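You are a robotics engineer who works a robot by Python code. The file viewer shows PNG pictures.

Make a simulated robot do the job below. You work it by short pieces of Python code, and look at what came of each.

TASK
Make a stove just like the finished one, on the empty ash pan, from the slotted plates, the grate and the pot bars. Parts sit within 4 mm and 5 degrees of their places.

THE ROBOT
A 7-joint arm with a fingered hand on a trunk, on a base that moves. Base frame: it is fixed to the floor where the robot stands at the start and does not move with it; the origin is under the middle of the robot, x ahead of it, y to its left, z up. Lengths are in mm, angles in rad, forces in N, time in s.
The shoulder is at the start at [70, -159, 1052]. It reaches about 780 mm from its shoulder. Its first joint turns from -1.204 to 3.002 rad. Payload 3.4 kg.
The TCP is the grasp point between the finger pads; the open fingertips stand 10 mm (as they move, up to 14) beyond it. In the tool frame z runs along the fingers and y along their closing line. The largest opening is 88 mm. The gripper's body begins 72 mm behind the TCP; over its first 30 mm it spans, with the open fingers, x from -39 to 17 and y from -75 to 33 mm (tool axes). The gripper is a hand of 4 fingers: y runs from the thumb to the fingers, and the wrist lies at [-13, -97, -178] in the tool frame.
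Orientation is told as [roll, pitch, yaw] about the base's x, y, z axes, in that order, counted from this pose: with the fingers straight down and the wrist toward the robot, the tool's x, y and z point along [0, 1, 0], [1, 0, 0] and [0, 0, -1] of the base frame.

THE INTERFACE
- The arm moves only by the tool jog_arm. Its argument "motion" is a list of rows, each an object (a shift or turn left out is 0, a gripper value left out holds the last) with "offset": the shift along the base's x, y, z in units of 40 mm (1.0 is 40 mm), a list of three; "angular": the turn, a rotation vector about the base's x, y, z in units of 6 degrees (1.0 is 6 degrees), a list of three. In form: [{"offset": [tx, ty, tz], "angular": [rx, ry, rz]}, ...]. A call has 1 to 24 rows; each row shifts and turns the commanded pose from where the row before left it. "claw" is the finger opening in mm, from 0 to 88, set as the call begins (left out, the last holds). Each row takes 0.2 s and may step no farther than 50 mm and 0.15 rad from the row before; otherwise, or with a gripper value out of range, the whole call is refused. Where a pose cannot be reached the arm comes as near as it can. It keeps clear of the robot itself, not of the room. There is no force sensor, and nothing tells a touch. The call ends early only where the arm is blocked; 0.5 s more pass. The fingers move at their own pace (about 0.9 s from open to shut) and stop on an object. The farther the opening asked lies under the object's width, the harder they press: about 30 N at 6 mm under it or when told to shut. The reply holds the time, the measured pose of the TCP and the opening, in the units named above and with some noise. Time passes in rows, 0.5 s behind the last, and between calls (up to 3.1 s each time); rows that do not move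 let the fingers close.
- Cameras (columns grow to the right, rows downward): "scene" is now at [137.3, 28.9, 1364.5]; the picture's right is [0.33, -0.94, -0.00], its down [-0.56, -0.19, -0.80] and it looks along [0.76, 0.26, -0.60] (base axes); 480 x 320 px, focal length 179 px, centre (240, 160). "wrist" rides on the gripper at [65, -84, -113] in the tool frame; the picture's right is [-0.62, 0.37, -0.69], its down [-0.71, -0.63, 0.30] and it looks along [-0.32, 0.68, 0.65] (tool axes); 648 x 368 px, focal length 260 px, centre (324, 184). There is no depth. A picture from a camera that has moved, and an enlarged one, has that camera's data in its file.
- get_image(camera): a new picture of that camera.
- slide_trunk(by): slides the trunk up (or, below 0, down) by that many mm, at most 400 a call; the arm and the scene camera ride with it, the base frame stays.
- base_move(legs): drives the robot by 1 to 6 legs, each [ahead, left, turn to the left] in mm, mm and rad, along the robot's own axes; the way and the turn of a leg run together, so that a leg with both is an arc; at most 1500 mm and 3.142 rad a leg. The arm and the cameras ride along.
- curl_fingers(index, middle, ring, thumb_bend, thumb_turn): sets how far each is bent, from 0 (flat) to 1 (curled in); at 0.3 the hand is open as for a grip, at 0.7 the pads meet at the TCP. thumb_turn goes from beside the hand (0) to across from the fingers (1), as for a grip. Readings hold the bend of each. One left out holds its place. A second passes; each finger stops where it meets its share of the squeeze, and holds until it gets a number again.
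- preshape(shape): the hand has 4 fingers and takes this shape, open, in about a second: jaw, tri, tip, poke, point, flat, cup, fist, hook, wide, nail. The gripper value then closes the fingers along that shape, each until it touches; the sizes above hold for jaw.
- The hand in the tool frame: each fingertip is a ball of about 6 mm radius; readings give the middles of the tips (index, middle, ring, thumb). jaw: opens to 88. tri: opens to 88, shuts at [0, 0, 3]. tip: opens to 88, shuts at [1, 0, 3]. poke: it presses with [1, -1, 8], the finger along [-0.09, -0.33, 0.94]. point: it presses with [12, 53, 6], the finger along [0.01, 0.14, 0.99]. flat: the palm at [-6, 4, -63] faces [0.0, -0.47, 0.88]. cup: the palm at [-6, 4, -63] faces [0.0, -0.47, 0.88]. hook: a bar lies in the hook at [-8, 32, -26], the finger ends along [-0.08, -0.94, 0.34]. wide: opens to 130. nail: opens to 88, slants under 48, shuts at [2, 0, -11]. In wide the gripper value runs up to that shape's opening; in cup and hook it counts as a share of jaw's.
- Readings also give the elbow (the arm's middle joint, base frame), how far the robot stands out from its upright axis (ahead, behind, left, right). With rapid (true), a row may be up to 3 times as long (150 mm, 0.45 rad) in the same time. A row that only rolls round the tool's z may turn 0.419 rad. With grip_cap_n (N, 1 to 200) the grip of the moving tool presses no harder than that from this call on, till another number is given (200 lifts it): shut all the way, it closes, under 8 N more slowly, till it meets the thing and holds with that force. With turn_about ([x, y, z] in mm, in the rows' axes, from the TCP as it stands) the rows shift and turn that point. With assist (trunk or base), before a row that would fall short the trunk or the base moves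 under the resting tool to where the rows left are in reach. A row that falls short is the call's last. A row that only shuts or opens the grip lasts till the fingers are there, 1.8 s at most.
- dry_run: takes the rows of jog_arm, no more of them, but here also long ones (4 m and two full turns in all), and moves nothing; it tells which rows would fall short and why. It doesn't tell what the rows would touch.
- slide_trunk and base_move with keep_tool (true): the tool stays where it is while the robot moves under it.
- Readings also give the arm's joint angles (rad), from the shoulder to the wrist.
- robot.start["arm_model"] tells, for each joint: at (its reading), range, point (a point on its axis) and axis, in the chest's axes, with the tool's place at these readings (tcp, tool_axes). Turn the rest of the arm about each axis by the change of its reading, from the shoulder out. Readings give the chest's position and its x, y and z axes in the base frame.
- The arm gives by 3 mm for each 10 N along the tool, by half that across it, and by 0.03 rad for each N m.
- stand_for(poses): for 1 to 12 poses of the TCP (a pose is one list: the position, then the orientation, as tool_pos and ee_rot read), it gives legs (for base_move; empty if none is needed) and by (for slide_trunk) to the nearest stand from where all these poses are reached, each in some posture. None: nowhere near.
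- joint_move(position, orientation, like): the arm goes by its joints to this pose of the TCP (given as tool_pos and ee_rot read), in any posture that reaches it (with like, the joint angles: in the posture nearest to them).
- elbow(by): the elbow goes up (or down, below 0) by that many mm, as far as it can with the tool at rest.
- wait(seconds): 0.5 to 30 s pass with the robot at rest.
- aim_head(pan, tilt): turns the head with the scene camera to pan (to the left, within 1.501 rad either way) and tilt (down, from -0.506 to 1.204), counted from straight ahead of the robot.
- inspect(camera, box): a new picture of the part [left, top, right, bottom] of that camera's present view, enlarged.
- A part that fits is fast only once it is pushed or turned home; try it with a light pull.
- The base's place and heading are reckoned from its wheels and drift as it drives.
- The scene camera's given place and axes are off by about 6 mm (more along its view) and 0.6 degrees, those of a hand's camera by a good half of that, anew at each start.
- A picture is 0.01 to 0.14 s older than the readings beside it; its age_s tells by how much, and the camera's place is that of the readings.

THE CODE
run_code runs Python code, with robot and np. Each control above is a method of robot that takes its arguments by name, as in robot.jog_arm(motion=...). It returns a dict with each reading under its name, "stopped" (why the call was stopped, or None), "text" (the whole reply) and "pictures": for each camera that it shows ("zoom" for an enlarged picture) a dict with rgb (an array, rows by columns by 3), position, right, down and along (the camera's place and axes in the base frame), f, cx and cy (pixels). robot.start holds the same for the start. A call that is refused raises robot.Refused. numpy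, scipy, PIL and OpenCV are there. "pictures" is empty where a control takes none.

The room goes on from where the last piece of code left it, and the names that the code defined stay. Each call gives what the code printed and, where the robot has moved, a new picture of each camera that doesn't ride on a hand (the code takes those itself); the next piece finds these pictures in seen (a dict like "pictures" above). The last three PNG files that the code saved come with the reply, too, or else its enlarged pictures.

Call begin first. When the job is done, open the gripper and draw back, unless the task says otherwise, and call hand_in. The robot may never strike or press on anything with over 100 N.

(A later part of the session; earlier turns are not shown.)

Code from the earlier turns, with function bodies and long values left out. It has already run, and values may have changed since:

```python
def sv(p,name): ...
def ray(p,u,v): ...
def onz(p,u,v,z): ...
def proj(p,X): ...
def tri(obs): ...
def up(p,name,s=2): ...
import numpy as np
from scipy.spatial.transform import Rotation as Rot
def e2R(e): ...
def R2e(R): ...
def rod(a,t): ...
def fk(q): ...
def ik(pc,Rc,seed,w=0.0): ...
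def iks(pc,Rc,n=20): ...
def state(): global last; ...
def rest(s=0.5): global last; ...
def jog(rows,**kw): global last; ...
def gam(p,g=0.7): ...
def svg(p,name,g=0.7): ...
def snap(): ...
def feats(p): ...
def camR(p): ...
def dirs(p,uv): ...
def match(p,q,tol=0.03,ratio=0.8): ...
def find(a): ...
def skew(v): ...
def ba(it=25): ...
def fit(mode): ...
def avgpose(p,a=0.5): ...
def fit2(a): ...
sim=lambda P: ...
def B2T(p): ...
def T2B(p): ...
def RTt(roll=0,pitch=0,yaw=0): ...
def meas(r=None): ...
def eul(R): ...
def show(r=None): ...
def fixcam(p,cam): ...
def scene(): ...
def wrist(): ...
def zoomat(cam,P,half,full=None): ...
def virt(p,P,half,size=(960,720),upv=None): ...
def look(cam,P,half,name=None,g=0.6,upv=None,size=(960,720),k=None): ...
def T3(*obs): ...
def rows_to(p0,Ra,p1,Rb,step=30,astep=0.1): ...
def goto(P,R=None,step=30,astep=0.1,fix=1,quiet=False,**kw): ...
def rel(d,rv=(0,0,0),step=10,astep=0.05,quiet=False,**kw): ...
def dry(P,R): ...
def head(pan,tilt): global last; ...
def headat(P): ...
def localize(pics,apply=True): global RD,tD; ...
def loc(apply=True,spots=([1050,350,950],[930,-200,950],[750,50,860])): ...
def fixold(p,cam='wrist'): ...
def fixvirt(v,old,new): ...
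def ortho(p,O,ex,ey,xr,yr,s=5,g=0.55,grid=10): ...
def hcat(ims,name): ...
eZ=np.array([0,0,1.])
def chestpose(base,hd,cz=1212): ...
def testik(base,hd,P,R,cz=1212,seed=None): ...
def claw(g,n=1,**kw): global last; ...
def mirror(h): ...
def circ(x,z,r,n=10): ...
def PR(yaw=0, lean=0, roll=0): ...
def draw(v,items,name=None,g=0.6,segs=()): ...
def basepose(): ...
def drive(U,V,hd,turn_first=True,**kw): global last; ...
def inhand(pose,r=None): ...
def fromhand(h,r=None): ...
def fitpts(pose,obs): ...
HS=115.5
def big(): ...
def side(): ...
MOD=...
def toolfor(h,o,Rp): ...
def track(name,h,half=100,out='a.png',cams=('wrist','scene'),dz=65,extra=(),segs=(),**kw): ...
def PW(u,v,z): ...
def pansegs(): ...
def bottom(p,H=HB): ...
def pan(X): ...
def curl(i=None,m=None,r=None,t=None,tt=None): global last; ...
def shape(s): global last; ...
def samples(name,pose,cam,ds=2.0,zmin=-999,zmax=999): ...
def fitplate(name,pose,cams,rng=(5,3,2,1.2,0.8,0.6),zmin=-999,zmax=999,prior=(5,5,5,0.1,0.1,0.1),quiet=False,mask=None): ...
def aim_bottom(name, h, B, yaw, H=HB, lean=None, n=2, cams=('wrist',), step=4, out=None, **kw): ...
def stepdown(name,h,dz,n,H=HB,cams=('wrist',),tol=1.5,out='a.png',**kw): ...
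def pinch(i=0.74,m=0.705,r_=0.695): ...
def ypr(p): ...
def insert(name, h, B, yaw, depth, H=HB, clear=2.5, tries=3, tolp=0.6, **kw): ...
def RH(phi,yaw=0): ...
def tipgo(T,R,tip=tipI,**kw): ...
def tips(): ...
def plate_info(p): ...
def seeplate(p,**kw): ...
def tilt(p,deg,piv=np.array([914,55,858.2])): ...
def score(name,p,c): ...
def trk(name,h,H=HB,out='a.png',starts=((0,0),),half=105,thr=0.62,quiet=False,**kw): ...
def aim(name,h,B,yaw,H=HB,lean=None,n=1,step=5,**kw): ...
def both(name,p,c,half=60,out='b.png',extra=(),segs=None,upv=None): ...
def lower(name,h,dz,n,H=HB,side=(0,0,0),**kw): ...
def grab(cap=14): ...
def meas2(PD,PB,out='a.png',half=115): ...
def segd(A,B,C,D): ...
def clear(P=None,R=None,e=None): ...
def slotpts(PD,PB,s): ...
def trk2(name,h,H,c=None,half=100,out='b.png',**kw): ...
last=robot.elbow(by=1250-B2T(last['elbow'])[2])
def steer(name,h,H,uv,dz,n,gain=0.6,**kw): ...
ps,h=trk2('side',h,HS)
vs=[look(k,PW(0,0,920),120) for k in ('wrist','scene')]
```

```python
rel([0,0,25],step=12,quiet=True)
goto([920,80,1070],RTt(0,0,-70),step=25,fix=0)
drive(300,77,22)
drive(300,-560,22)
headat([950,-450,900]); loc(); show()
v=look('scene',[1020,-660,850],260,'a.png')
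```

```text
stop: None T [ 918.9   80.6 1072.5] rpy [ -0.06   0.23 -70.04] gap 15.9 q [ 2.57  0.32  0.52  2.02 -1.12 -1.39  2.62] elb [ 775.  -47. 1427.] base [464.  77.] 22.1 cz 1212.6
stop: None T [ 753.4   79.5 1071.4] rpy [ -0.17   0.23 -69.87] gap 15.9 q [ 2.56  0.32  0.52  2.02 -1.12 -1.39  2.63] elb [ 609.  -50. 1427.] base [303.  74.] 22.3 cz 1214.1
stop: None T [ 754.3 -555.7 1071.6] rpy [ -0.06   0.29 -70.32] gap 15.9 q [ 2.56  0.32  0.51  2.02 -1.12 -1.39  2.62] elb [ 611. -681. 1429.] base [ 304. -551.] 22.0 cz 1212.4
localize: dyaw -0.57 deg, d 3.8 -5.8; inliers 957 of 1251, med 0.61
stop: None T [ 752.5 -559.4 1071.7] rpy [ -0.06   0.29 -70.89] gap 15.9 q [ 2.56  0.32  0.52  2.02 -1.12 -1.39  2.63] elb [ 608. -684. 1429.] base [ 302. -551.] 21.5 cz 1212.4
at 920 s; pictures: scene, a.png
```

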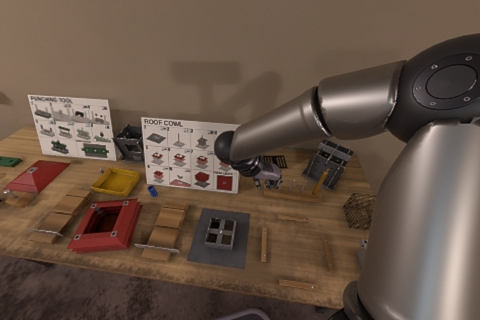

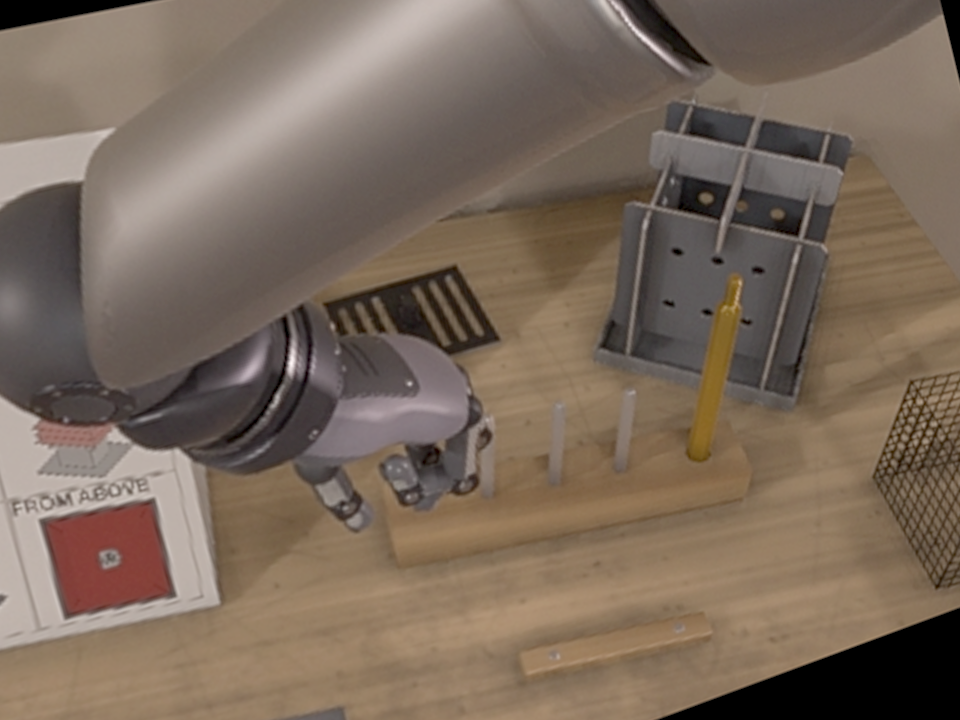

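```python
drive(465,-580,21.5)
headat([950,-450,900]); loc(); show()
bp,bh=basepose()
testik(bp,np.degrees(bh),[1105,-640,848],RTt(0,10,-80))
print(RTt(0,10,-80)@np.array([-13,-97,-178.]))
print(dry([1090,-640,1000],RTt(0,10,-80)))
headat([1100,-660,850])
v=look('scene',[1100,-640,830],110,'a.png')
```

```text
stop: None T [ 916.2 -586.9 1069.2] rpy [ -0.06   0.23 -70.49] gap 15.9 q [ 2.56  0.32  0.51  2.02 -1.12 -1.39  2.62] elb [ 770. -709. 1427.] base [ 465. -584.] 21.7 cz 1212.1
localize: dyaw -0.02 deg, d 1.3 -1.4; inliers 966 of 1230, med 0.67
stop: None T [ 916.1 -588.2 1071.5] rpy [ -0.06   0.23 -70.52] gap 15.9 q [ 2.56  0.32  0.52  2.02 -1.12 -1.39  2.63] elb [ 771. -711. 1427.] base [ 466. -586.] 21.7 cz 1212.3
[ 465.833 -585.702] 21.6705207408008 [1105, -640, 848] err 0.0 [ 1.38  0.57  1.26  0.92 -1.85 -1.42  2.24] elb [ 863. -736. 1157.] wr [1081. -579. 1040.]
[-24.023  61.378 192.14 ]
every row is in reach
at 925 s; pictures: scene, a.png
```

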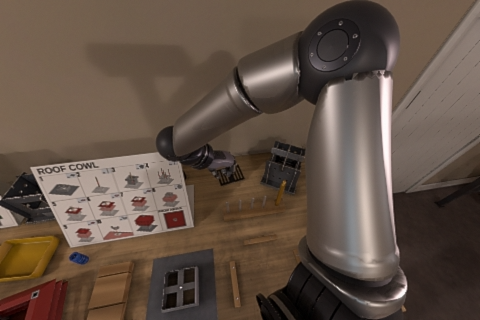

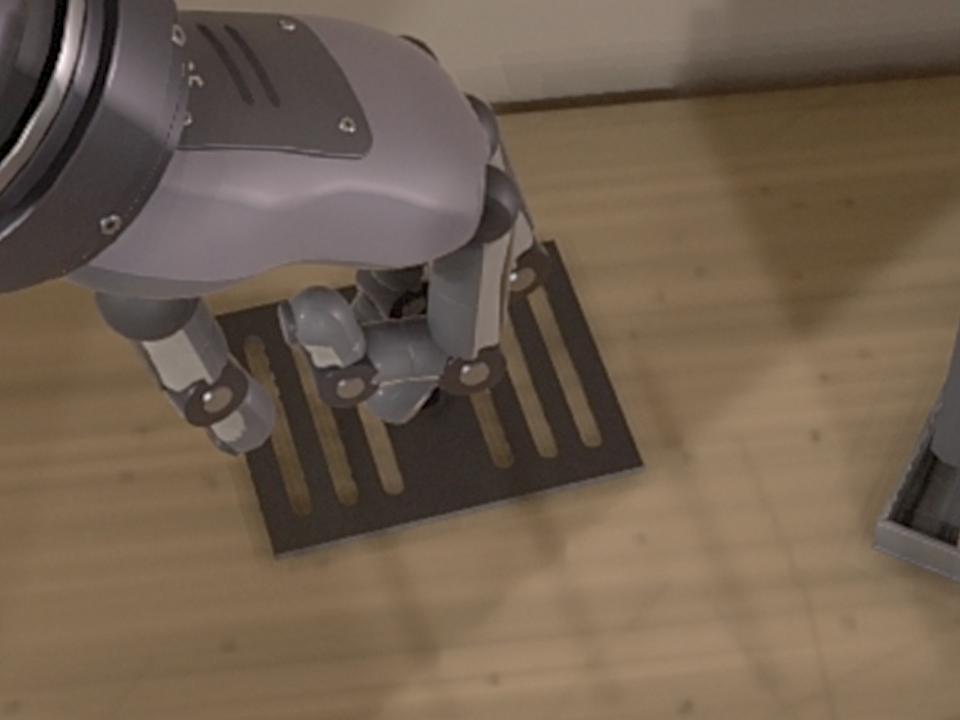

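```python
goto([1085,-640,1030],RTt(0,10,-75),step=20,fix=0); clear()
goto([1090,-640,930],RTt(0,10,-75),step=15,fix=0); clear()
vs=[look(k,[1108,-640,835],95) for k in ('wrist','scene')]
hcat([draw(v,[]) for v in vs],'b.png')
```

```text
stop: None T [1085.7 -639.4 1029.3] rpy [  0.06   9.97 -75.04] gap 15.9 q [ 2.21  0.46  0.42  1.33 -1.16 -1.29  2.16] elb [ 834. -730. 1342.] base [ 466. -586.] 21.7 cz 1213.7
  wrist [1056. -580. 1221.] elb [ 834. -730. 1342.] forearm-board [194, 564, 788, 788] cam-board [166, 522, 735, 735] cam [1126. -537. 1174.]
stop: None T [1090.  -640.5  931.3] rpy [  0.06   9.85 -75.04] gap 15.9 q [ 1.99  0.42  0.39  1.26 -1.19 -1.13  2.23] elb [ 856. -709. 1294.] base [ 466. -586.] 21.7 cz 1211.8
  wrist [1060. -581. 1123.] elb [ 856. -709. 1294.] forearm-board [146, 550, 777, 777] cam-board [145, 516, 730, 730] cam [1130. -538. 1076.]
at 929 s; pictures: scene, b.png
```

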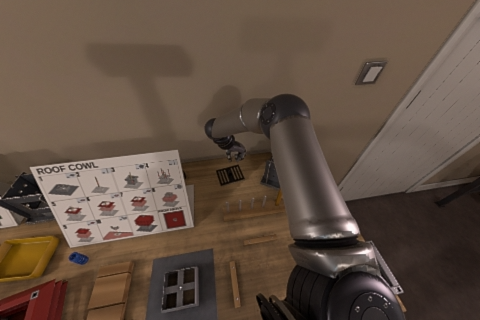

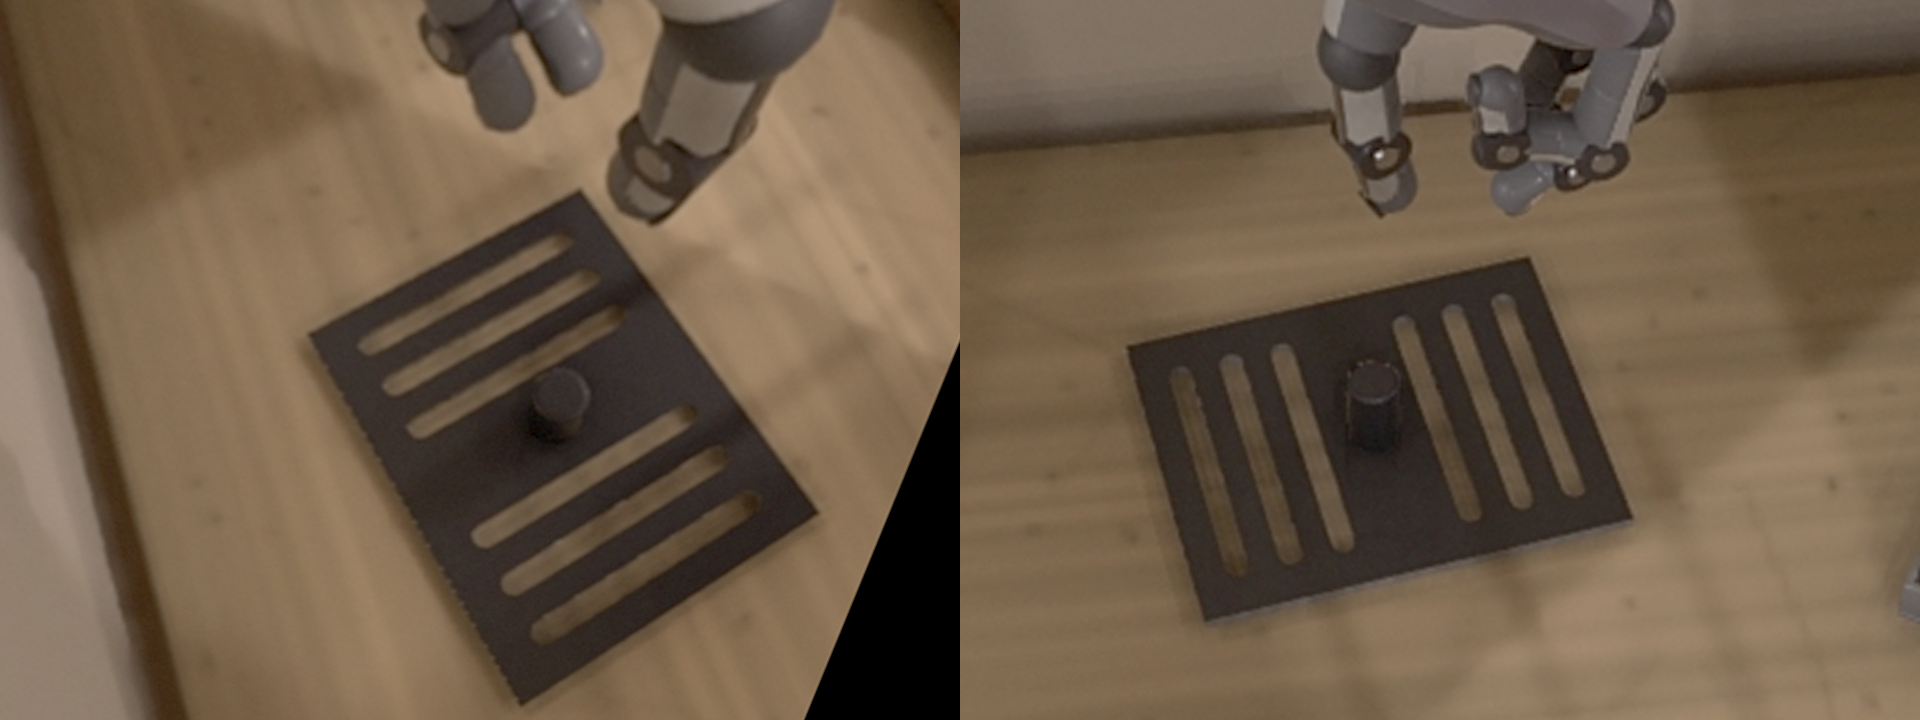

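```python
a,b=vs
prs=[((311,335),(1529-960,258)),((581,189),(1632-960,516)),((818,513),(1205-960,618)),((524,705),(1129-960,347)),((561,394),(1374-960,381))]
for pa,pb in prs:
    print(T3((a,*pa),(b,*pb)), onz(a,*pa,823.3).round(1), onz(b,*pb,823.3).round(1))
C=np.array([onz(b,*pb,823.3) for _,pb in prs[:4]]); c=C.mean(0); e=(C[0]-C[1]+C[3]-C[2]); yw=np.degrees(np.arctan2(e[1],e[0])); print(c,yw,[np.linalg.norm(C[i]-C[i-1]).round(1) for i in range(4)])
ex=np.array([np.cos(np.radians(yw)),np.sin(np.radians(yw)),0]); ey=np.cross(eZ,ex)
hcat([ortho(v,c,-ey,ex,(-70,70),(-60,60),6) for v in vs],'b.png')
```

```text
(array([1148.3, -668.3,  824.5]), [array([-1.8, -2. ]), array([-2.2,  1.6])]) [1148.  -668.1  823.3] [1149.8 -669.1  823.3]
(array([1059.4, -684.2,  825.1]), [array([-1.2, -1.6]), array([-1.9,  1.2])]) [1058.7 -684.5  823.3] [1061.  -685.   823.3]
(array([1040. , -573. ,  825.2]), [array([-0.6, -1. ]), array([-1.1,  0.2])]) [1039.2 -572.8  823.3] [1041.3 -573.2  823.3]
(array([1128.5, -557.4,  825.5]), [array([-1.3, -3.1]), array([-2.8,  0.3])]) [1128.4 -556.7  823.3] [1130.3 -558.1  823.3]
(array([1094.1, -621. ,  846.3]), [array([-1.1, -1.6]), array([-1.7,  0.7])]) [1089.2 -626.9  823.3] [1111.8 -622.7  823.3]
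[1095.583 -621.346  823.3  ] 9.902401324415488 [np.float64(112.7), np.float64(90.2), np.float64(113.5), np.float64(90.3)]
at 929 s; pictures: b.png
```

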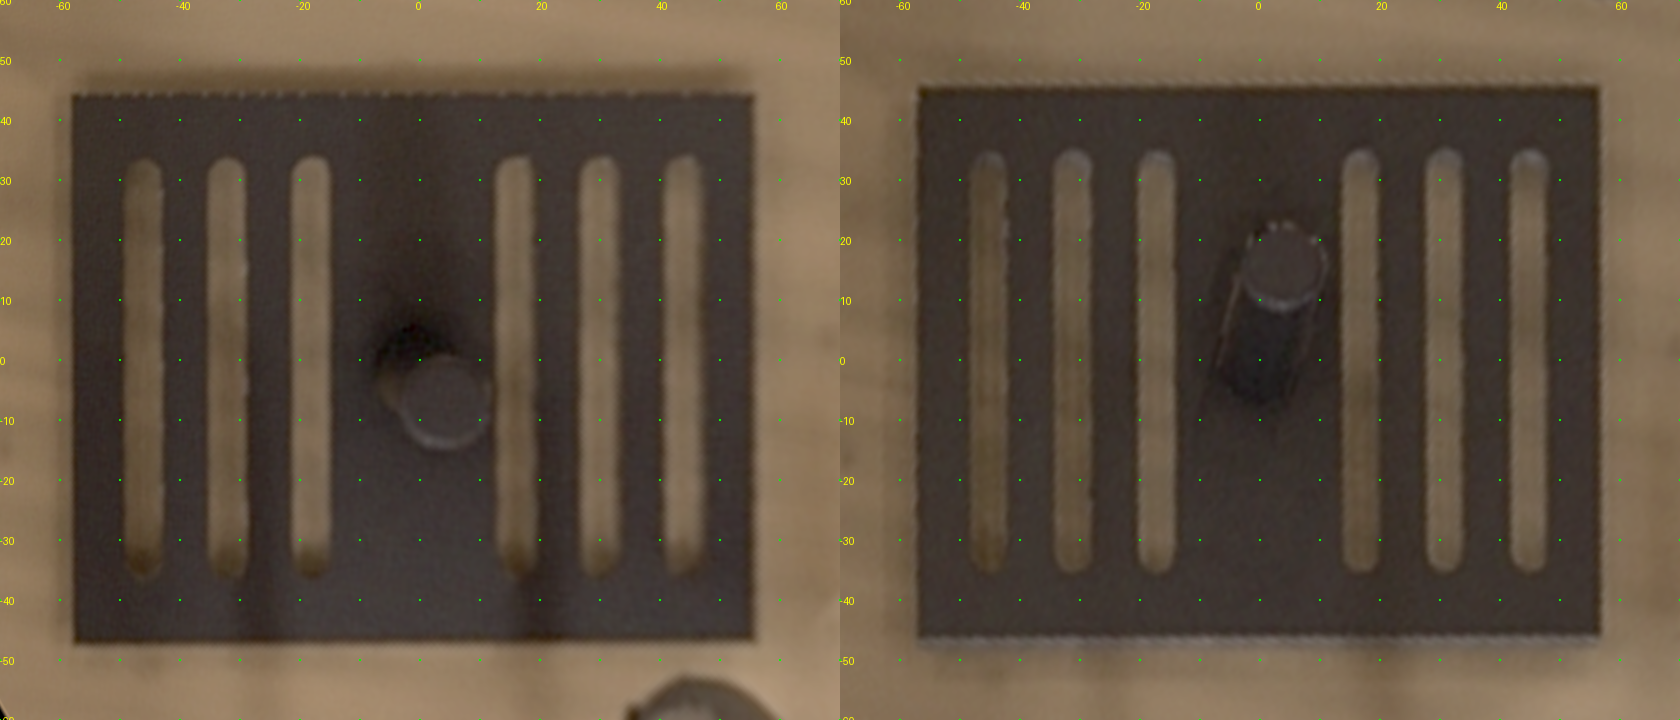

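```python
def slot(x,r=3.1,L=32):
    pts=[(x-r,-L),(x-r,L)]+[(x+r*np.cos(t),L+r*np.sin(t)) for t in np.radians([135,90,45])]+[(x+r,L),(x+r,-L)]+[(x+r*np.cos(t),-L+r*np.sin(t)) for t in np.radians([-45,-90,-135])]
    return pts
MOD['grate']=[[(-56.4,-45.2),(56.4,-45.2),(56.4,45.2),(-56.4,45.2)]]+[slot(x) for x in (-45,-31,-17,17,31,45)]
def GR(yaw):
    ex=np.array([np.cos(np.radians(yaw)),np.sin(np.radians(yaw)),0]); ey=np.cross(eZ,ex); return np.c_[eZ,ey,-ex]
def gypr(g): return Rot.from_matrix(g[1]@GR(0).T).as_euler('ZYX',degrees=True)
def knob(g):
    t=np.radians(np.arange(0,361,20)); return [([g[0]+g[1]@np.array([z,7*np.cos(k),7*np.sin(k)]) for k in t],(255,255,0)) for z in (1.3,23)]
G=fitplate('grate',(np.array([1094.3,-621,823.3]),GR(9.9)),vs,quiet=True); print(G[0],gypr(G))
G1=fitplate('grate',G,vs[:1],quiet=True); print(G1[0],gypr(G1))
claw(34)
goto([1094,-620.6,870],RTt(0,10,-80),step=12); clear(); print(tips())
vs=[look(k,[1094,-621,840],80) for k in ('wrist','scene')]
G=fitplate('grate',G,vs,quiet=True); print(G[0],gypr(G))
G1=fitplate('grate',G,vs[:1],quiet=True); print(G1[0],gypr(G1))
hcat([draw(v,[('grate',G,(0,255,0))],segs=knob(G)) for v in vs],'b.png')
```

```text
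[1094.49  -620.747  824.142] [9.993 0.56  0.119]
[1094.363 -620.249  823.868] [9.998 0.583 0.285]
stop: None T [1093.4 -620.5  868.7] rpy [ -0.11  10.08 -80.26] gap 30.7 q [ 1.76  0.33  0.44  1.03 -1.13 -1.13  2.27] elb [ 870. -684. 1235.] base [ 466. -586.] 21.7 cz 1210.8
  wrist [1070. -559. 1061.] elb [ 870. -684. 1235.] forearm-board [127, 528, 754, 753] cam-board [164, 510, 718, 716] cam [1143. -523. 1013.]
[[1104.465 -640.961  861.821]
 [1090.501 -643.556  861.205]
 [1073.66  -625.826  916.546]
 [1088.887 -597.493  870.534]]
[1094.652 -620.787  823.936] [10.047  0.686 -0.068]
[1094.415 -620.165  823.837] [9.956 0.334 0.257]
at 932 s; pictures: scene, b.png
```

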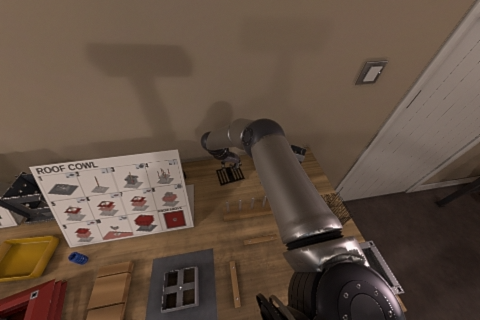

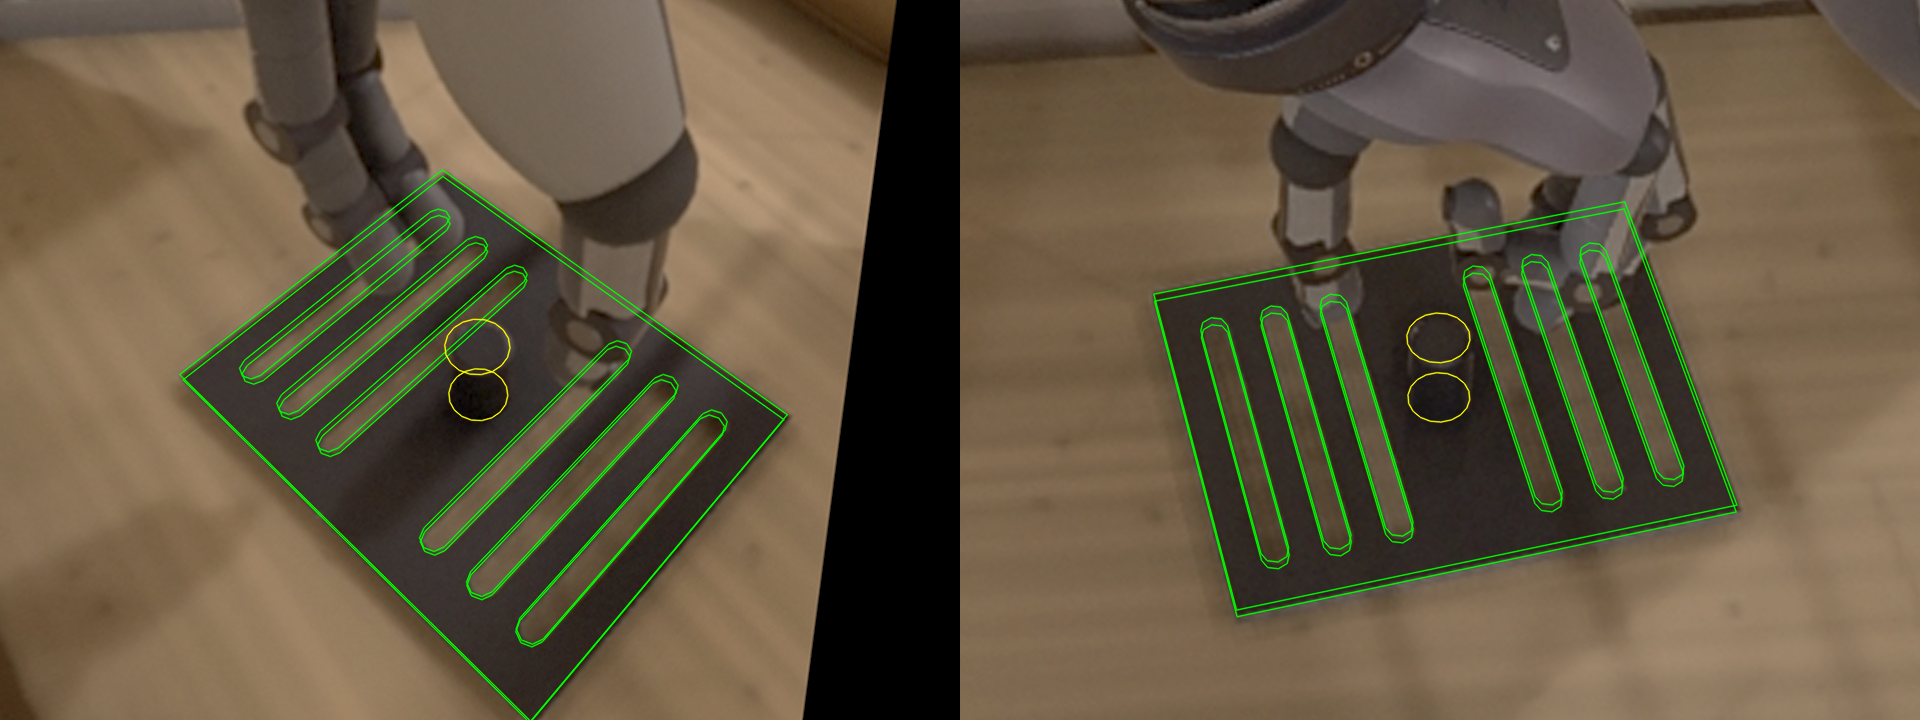

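```python
goto([1094.4,-620.3,852],RTt(0,8,-80),step=8)
goto([1094.4,-620.3,839],RTt(0,8,-80),step=4,fix=0); print(tips()); clear()
vs=[look(k,[1094,-621,840],55) for k in ('wrist','scene')]
a=look('wrist',[1094,-621,830],80)
G1=fitplate('grate',G,[a],quiet=True); print(G1[0],gypr(G1), inhand(G1)[0])
hcat([draw(v,[],segs=knob(G1)) for v in vs],'b.png')
```

```text
stop: None T [1094.1 -620.6  852.4] rpy [ -0.06   7.91 -79.74] gap 30.7 q [ 1.7   0.29  0.42  0.97 -1.14 -1.12  2.28] elb [ 867. -671. 1220.] base [ 466. -586.] 21.7 cz 1210.8
stop: None T [1094.7 -618.8  836.8] rpy [ -0.06   7.91 -79.74] gap 30.7 q [ 1.65  0.27  0.42  0.92 -1.13 -1.11  2.28] elb [ 864. -664. 1209.] base [ 466. -586.] 21.7 cz 1210.8
[[1105.955 -639.399  830.77 ]
 [1092.02  -642.141  830.149]
 [1074.598 -622.515  884.664]
 [1089.932 -595.779  837.741]]
  wrist [1069. -551. 1026.] elb [ 864. -664. 1209.] forearm-board [127, 522, 748, 743] cam-board [179, 508, 715, 710] cam [1142. -515.  978.]
[1094.328 -620.549  823.217] [9.921 0.353 0.235] [-0.674  3.516 13.226]
at 936 s; pictures: scene, b.png
```

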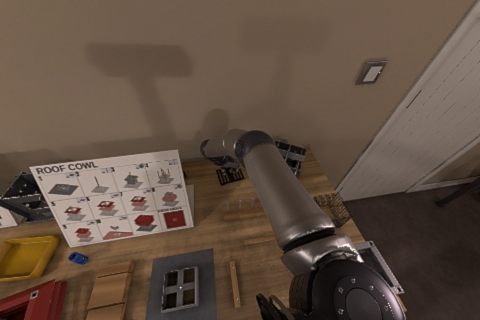

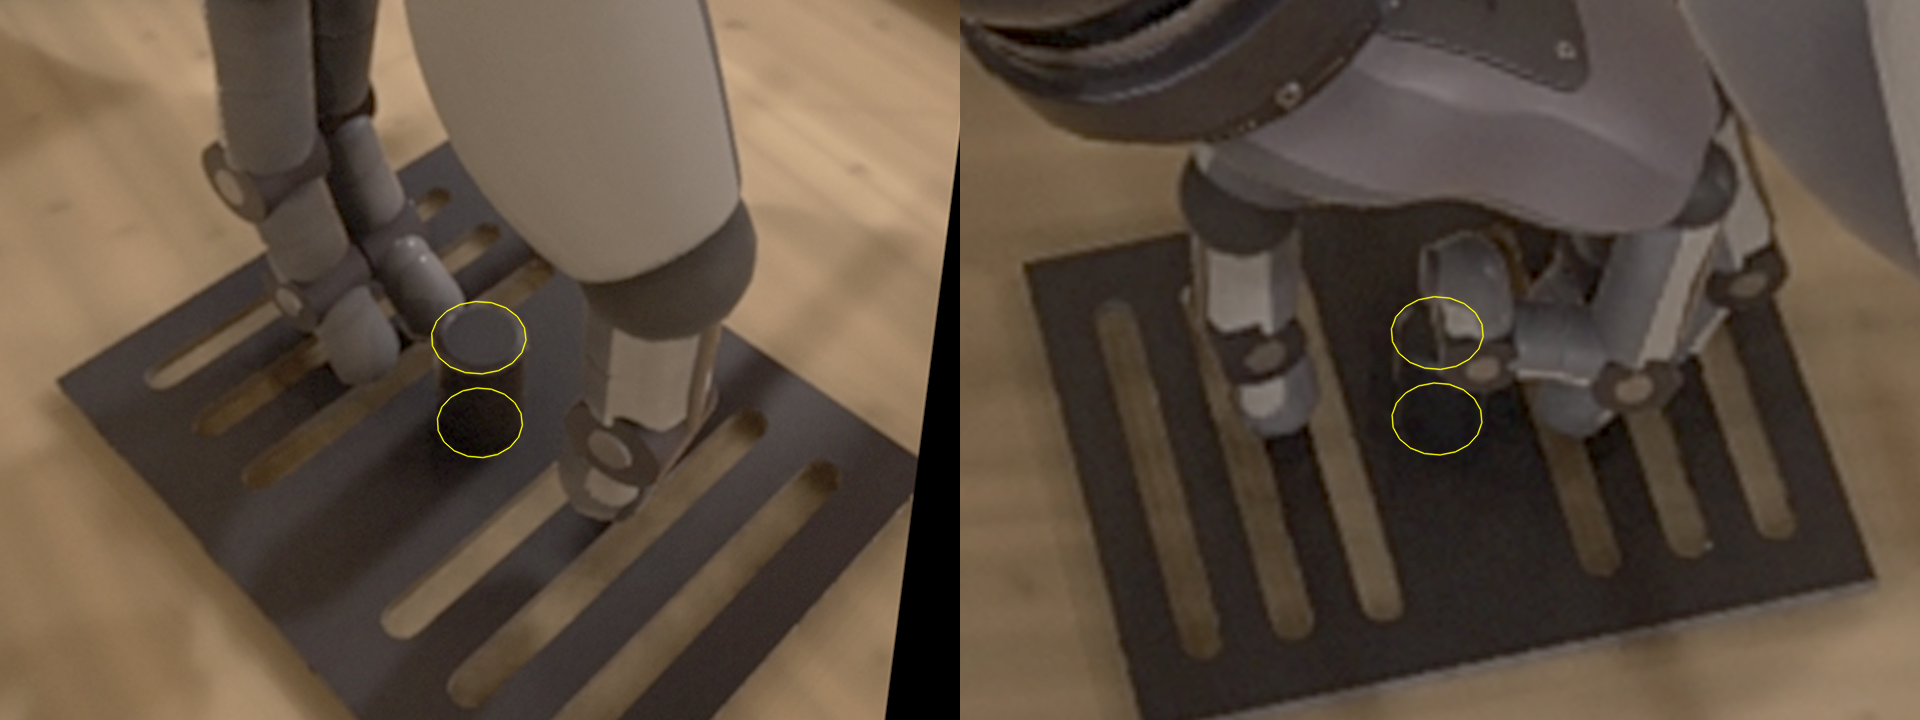

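```python
def gtrk(h,both_=False,out='a.png',half=80,quiet=False,**kw):
    g=fromhand(h); cams=[look(k,g[0],half) for k in (('wrist','scene') if both_ else ('wrist',))]
    best=None
    for rv in [(0,0,0),(0,6,0),(0,-6,0),(0,0,6),(0,0,-6),(6,0,0),(-6,0,0)]:
        k0=g[0]+g[1][:,0]*13; Rr=Rot.from_rotvec(np.radians(g[1]@np.array(rv,float))).as_matrix()
        q=fitplate('grate',(k0+Rr@(g[0]-k0),Rr@g[1]),cams,quiet=True,rng=(5,3,2,1,.6),**kw); s=score('grate',q,cams[0])
        if best is None or s>best[0]: best=(s,q)
        if s>0.7: break
    s,g=best; h=inhand(g)
    if not quiet: print('  score %.2f'%s,'grate',g[0].round(1),'pan',pan(g[0]),'ypr',gypr(g).round(1),'hand',h[0].round(1))
    if out: hcat([draw(v,[('grate',g,(0,255,0))],segs=knob(g)) for v in cams],out)
    return g,h
rel([0,-1.2,2.2],step=2)
claw(23,2); print(tips())
r=claw(0,3,grip_cap_n=14); rest(0.5); r=curl(r=0.97); print('grip',r['fingertips'],r['bend']); print(tips())
G,hg=gtrk(inhand(G1),out=None)
rel([0,0,10],step=3)
G,hg=gtrk(hg,True,'b.png')
```

```text
stop: None T [1096.6 -620.2  838. ] rpy [  0.11   8.48 -79.74] gap 30.7 q [ 1.66  0.28  0.42  0.93 -1.13 -1.1   2.27] elb [ 866. -667. 1211.] base [ 466. -586.] 21.7 cz 1210.8
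[[1107.139 -634.296  832.515]
 [1092.471 -637.478  832.609]
 [1077.191 -624.349  884.356]
 [1093.41  -601.673  838.155]]
grip [[7.0, 6.9, 4.2], [-7.9, 10.2, 2.4], [-20.7, -7.7, -50.8], [0.1, -11.0, 2.4]] [0.69, 0.67, 0.99, 0.66, 1.0]
[[1104.607 -624.979  832.455]
 [1090.569 -631.099  833.726]
 [1076.093 -623.582  888.939]
 [1094.706 -609.037  836.826]]
  score 0.83 grate [1094.6 -619.8  823.1] pan [  27.5 -699.8  823.1] ypr [10.1  0.2  0.3] hand [-2.   1.5 14.5]
stop: None T [1095.5 -620.   848.3] rpy [  0.11   8.48 -79.74] gap 3.5 q [ 1.7   0.29  0.41  0.96 -1.13 -1.11  2.28] elb [ 866. -671. 1218.] base [ 466. -586.] 21.7 cz 1210.8
  score 0.69 grate [1093.6 -620.4  831. ] pan [  26.6 -700.3  831. ] ypr [8.9 3.6 3.3] hand [-1.9  2.6 17.1]
at 942 s; pictures: scene, b.png
```

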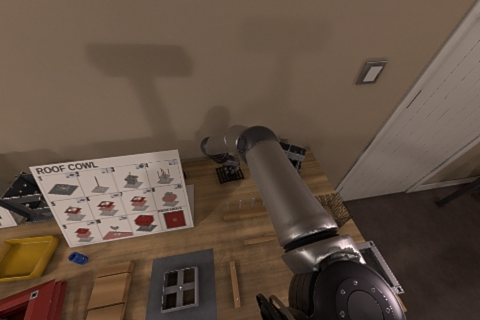

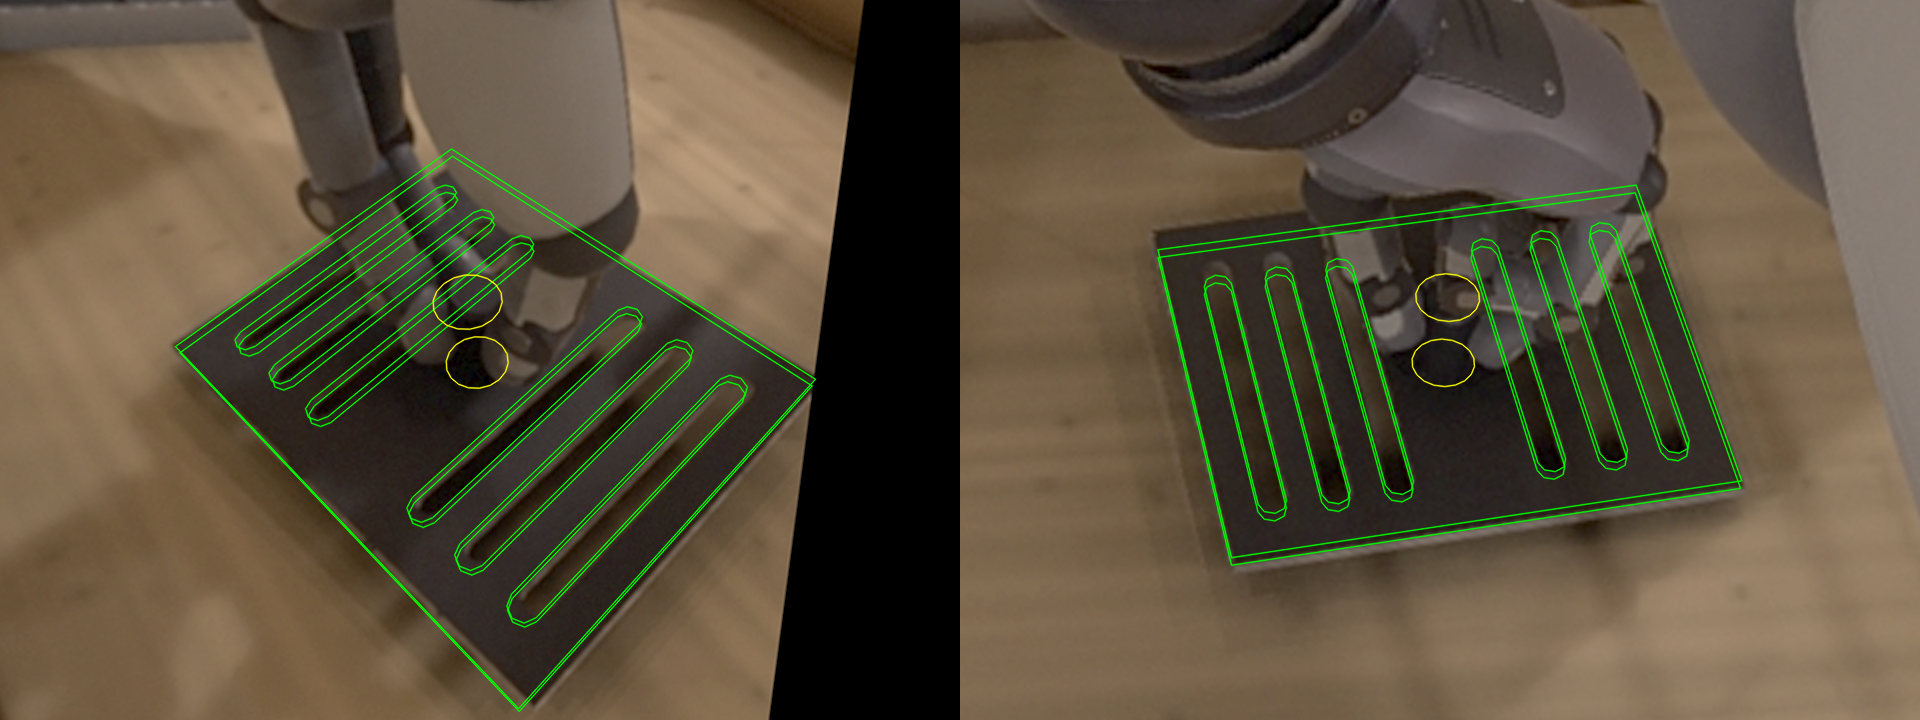

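```python
rel([0,0,10],step=3); print(last['fingertips'])
vs=[look(k,fromhand(hg)[0],85) for k in ('wrist','scene')]
hcat([draw(v,[]) for v in vs],'b.png')
r=rest(3); print(last['fingertips'])
vs2=[look(k,fromhand(hg)[0],85) for k in ('wrist','scene')]
hcat([draw(v,[]) for v in vs2],'c.png')
```

```text
stop: None T [1096.5 -620.7  859.3] rpy [  0.11   8.48 -79.74] gap 3.5 q [ 1.75  0.3   0.42  1.01 -1.14 -1.13  2.28] elb [ 866. -677. 1223.] base [ 466. -586.] 21.7 cz 1201.3
[[7.0, 6.9, 4.2], [-6.2, 9.5, 3.4], [-20.7, -7.7, -50.8], [0.2, -9.7, 2.8]]
[[7.0, 6.9, 4.2], [-6.2, 9.5, 3.4], [-20.7, -7.7, -50.8], [0.2, -9.7, 2.8]]
at 947 s; pictures: scene, b.png, c.png
```

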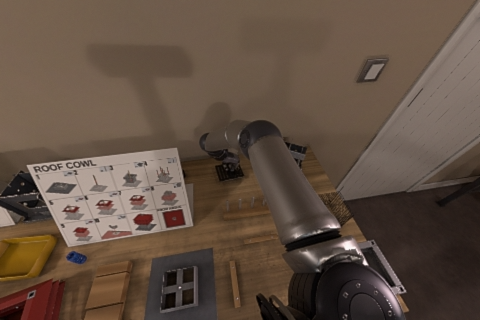

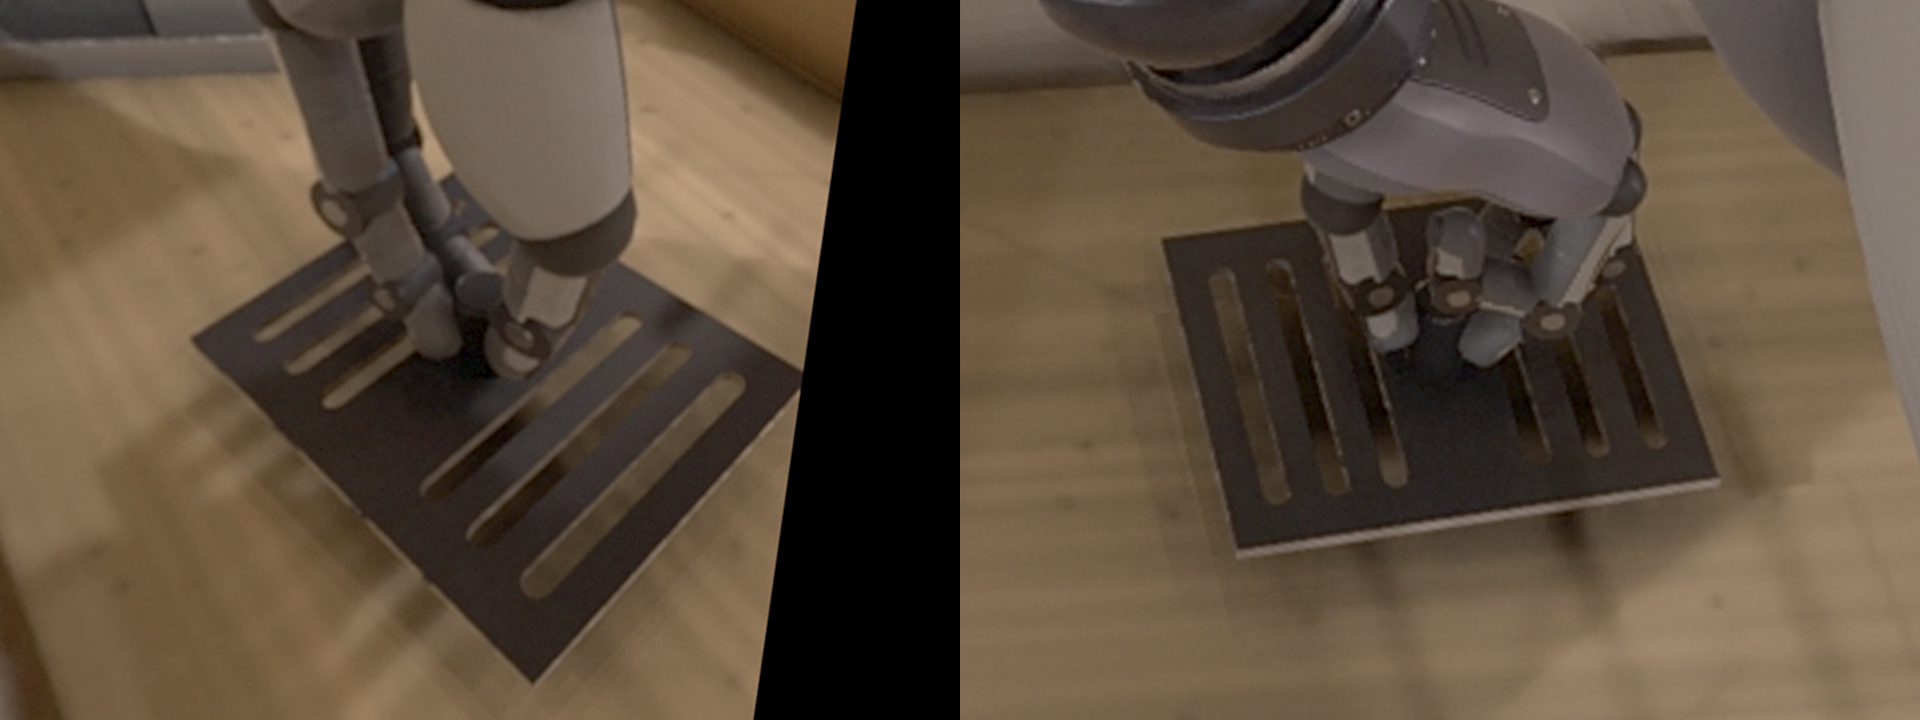

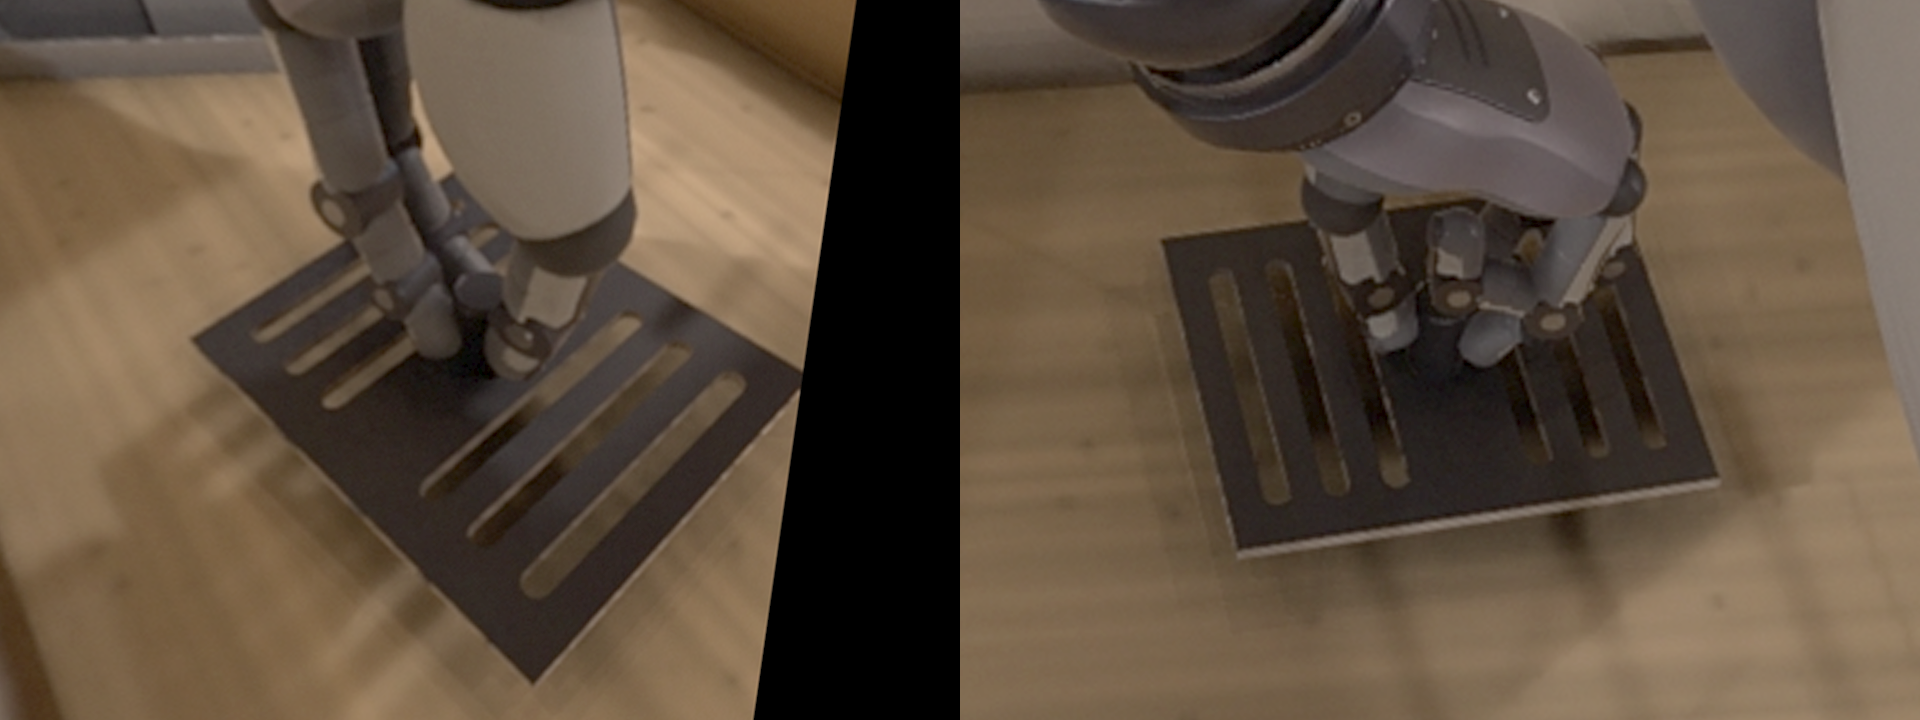

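```python
a,b=vs2
g=fitpts(fromhand(hg),[(a,(-56.4,-45.2),(192,340)),(a,(56.4,-45.2),(534,682)),(a,(56.4,45.2),(804,378)),(b,(56.4,-45.2),(202,238)),(b,(56.4,45.2),(278,549)),(b,(-56.4,45.2),(758,479))])
print(g[0],gypr(g))
g=fitplate('grate',g,vs2,quiet=True,rng=(3,2,1,.6)); print(g[0],gypr(g)); hg=inhand(g); print(hg[0])
g1=fitplate('grate',g,vs2[:1],quiet=True,rng=(3,2,1,.6)); print(g1[0],gypr(g1))
hcat([draw(v,[('grate',g,(0,255,0))],segs=knob(g)) for v in vs2],'b.png')
print([(g[1].T@(t-g[0])).round(1) for t in tips()])
```

```text
pts res [-2.  0. -2. -0.  2. -0.  0.  1.  2.  1. -2.  0.]
[1094.14  -619.481  843.801] [ 9.726 -2.161  5.397]
[1093.742 -619.325  843.981] [ 9.739 -0.407  5.42 ]
[-2.569  0.714 15.275]
[1093.347 -619.656  842.455] [ 9.649 -0.919  4.656]
[array([10.7, -6.7, -9.7]), array([11.4, -9.4,  3.5]), array([66.5,  4.7, 17.8]), array([13. ,  9.8, -2.8])]
at 947 s; pictures: b.png
```

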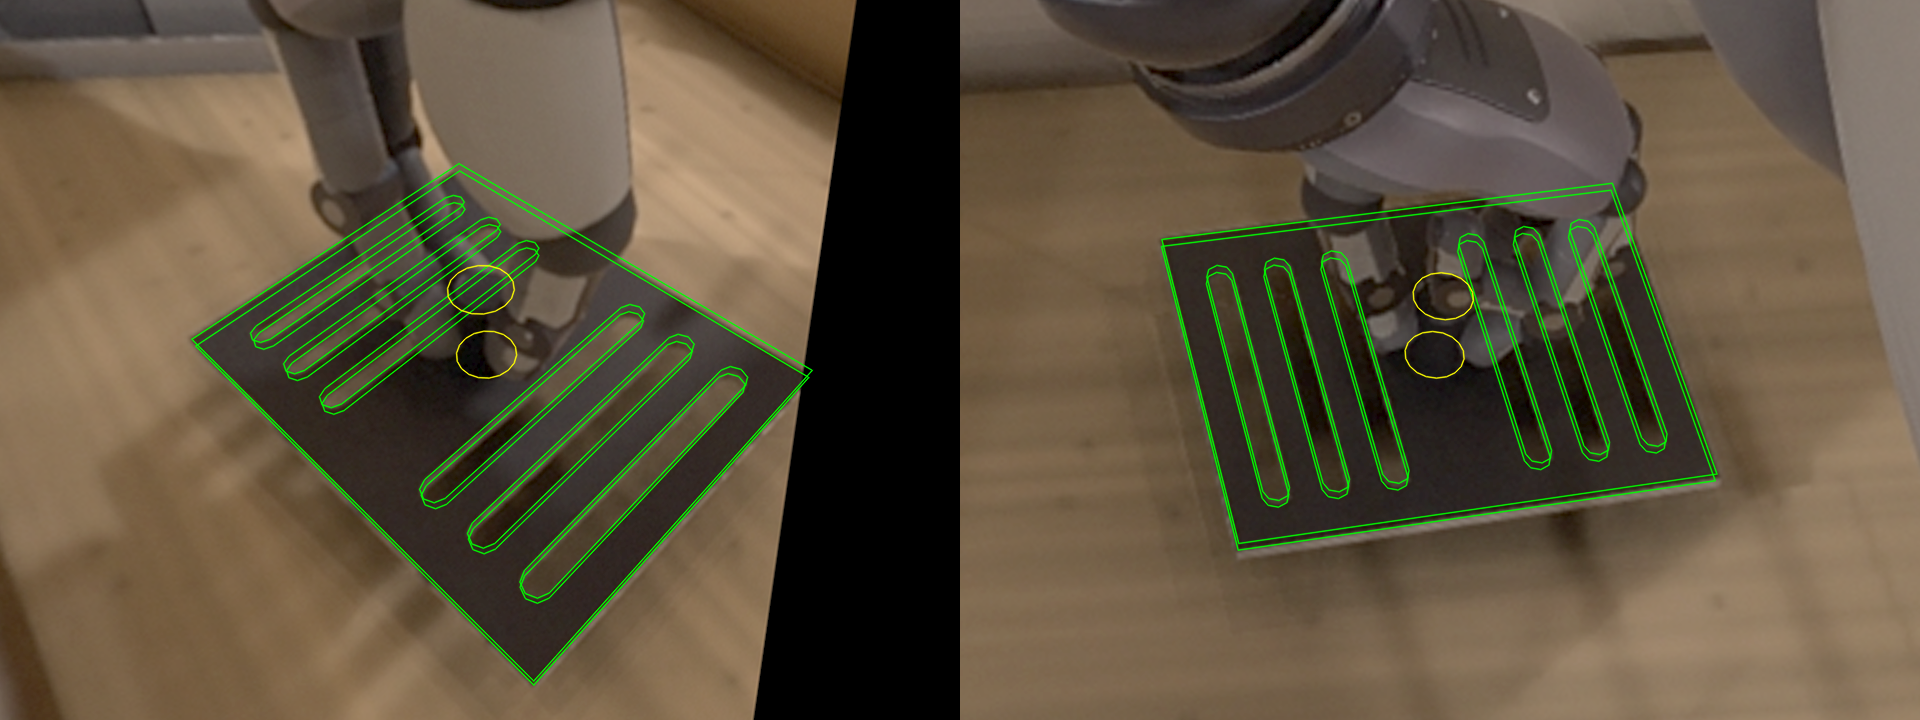

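```python
rel([0,0,50],step=8)
G,hg=gtrk(hg,out=None)
rel([0,0,75],step=10)
G,hg=gtrk(hg,out=None)
goto([935,-590,985],RTt(0,8,-74),step=12,fix=0)
G,hg=gtrk(hg,out='a.png'); print(last['fingertips']); clear()
```

```text
stop: None T [1094.1 -618.6  908.7] rpy [  0.11   8.48 -79.74] gap 3.5 q [ 1.89  0.32  0.4   1.12 -1.11 -1.18  2.27] elb [ 860. -680. 1263.] base [ 466. -586.] 21.7 cz 1201.4
  score 0.87 grate [1091.9 -617.6  892.5] pan [  24.9 -697.6  892.5] ypr [ 9.7 -1.1  4.8] hand [-2.   1.  16.2]
stop: None T [1095.5 -620.4  982.8] rpy [  0.11   8.48 -79.74] gap 3.5 q [ 2.08  0.34  0.38  1.19 -1.06 -1.28  2.21] elb [ 848. -693. 1309.] base [ 466. -586.] 21.7 cz 1201.5
  score 0.87 grate [1093.3 -619.3  968. ] pan [  26.3 -699.3  968. ] ypr [ 9.6 -0.6  4.9] hand [-1.9  0.8 14.9]
stop: None T [ 934.1 -589.9  988.7] rpy [  0.23   7.79 -74.53] gap 3.6 q [ 2.4   0.28  0.37  1.97 -1.14 -1.1   2.68] elb [ 802. -693. 1397.] base [ 466. -586.] 21.7 cz 1209.9
  score 0.89 grate [ 931.9 -589.3  972.5] pan [-134.7 -667.3  972.5] ypr [14.9 -0.6  4.7] hand [-2.   1.1 16.2]
[[7.0, 6.9, 4.2], [-6.2, 9.5, 3.4], [-20.7, -7.7, -50.8], [0.2, -9.7, 2.8]]
  wrist [ 902. -524. 1178.] elb [ 802. -693. 1397.] forearm-board [168, 512, 759, 758] cam-board [73, 453, 695, 694] cam [ 971. -482. 1130.]
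at 954 s; pictures: scene, a.png
```

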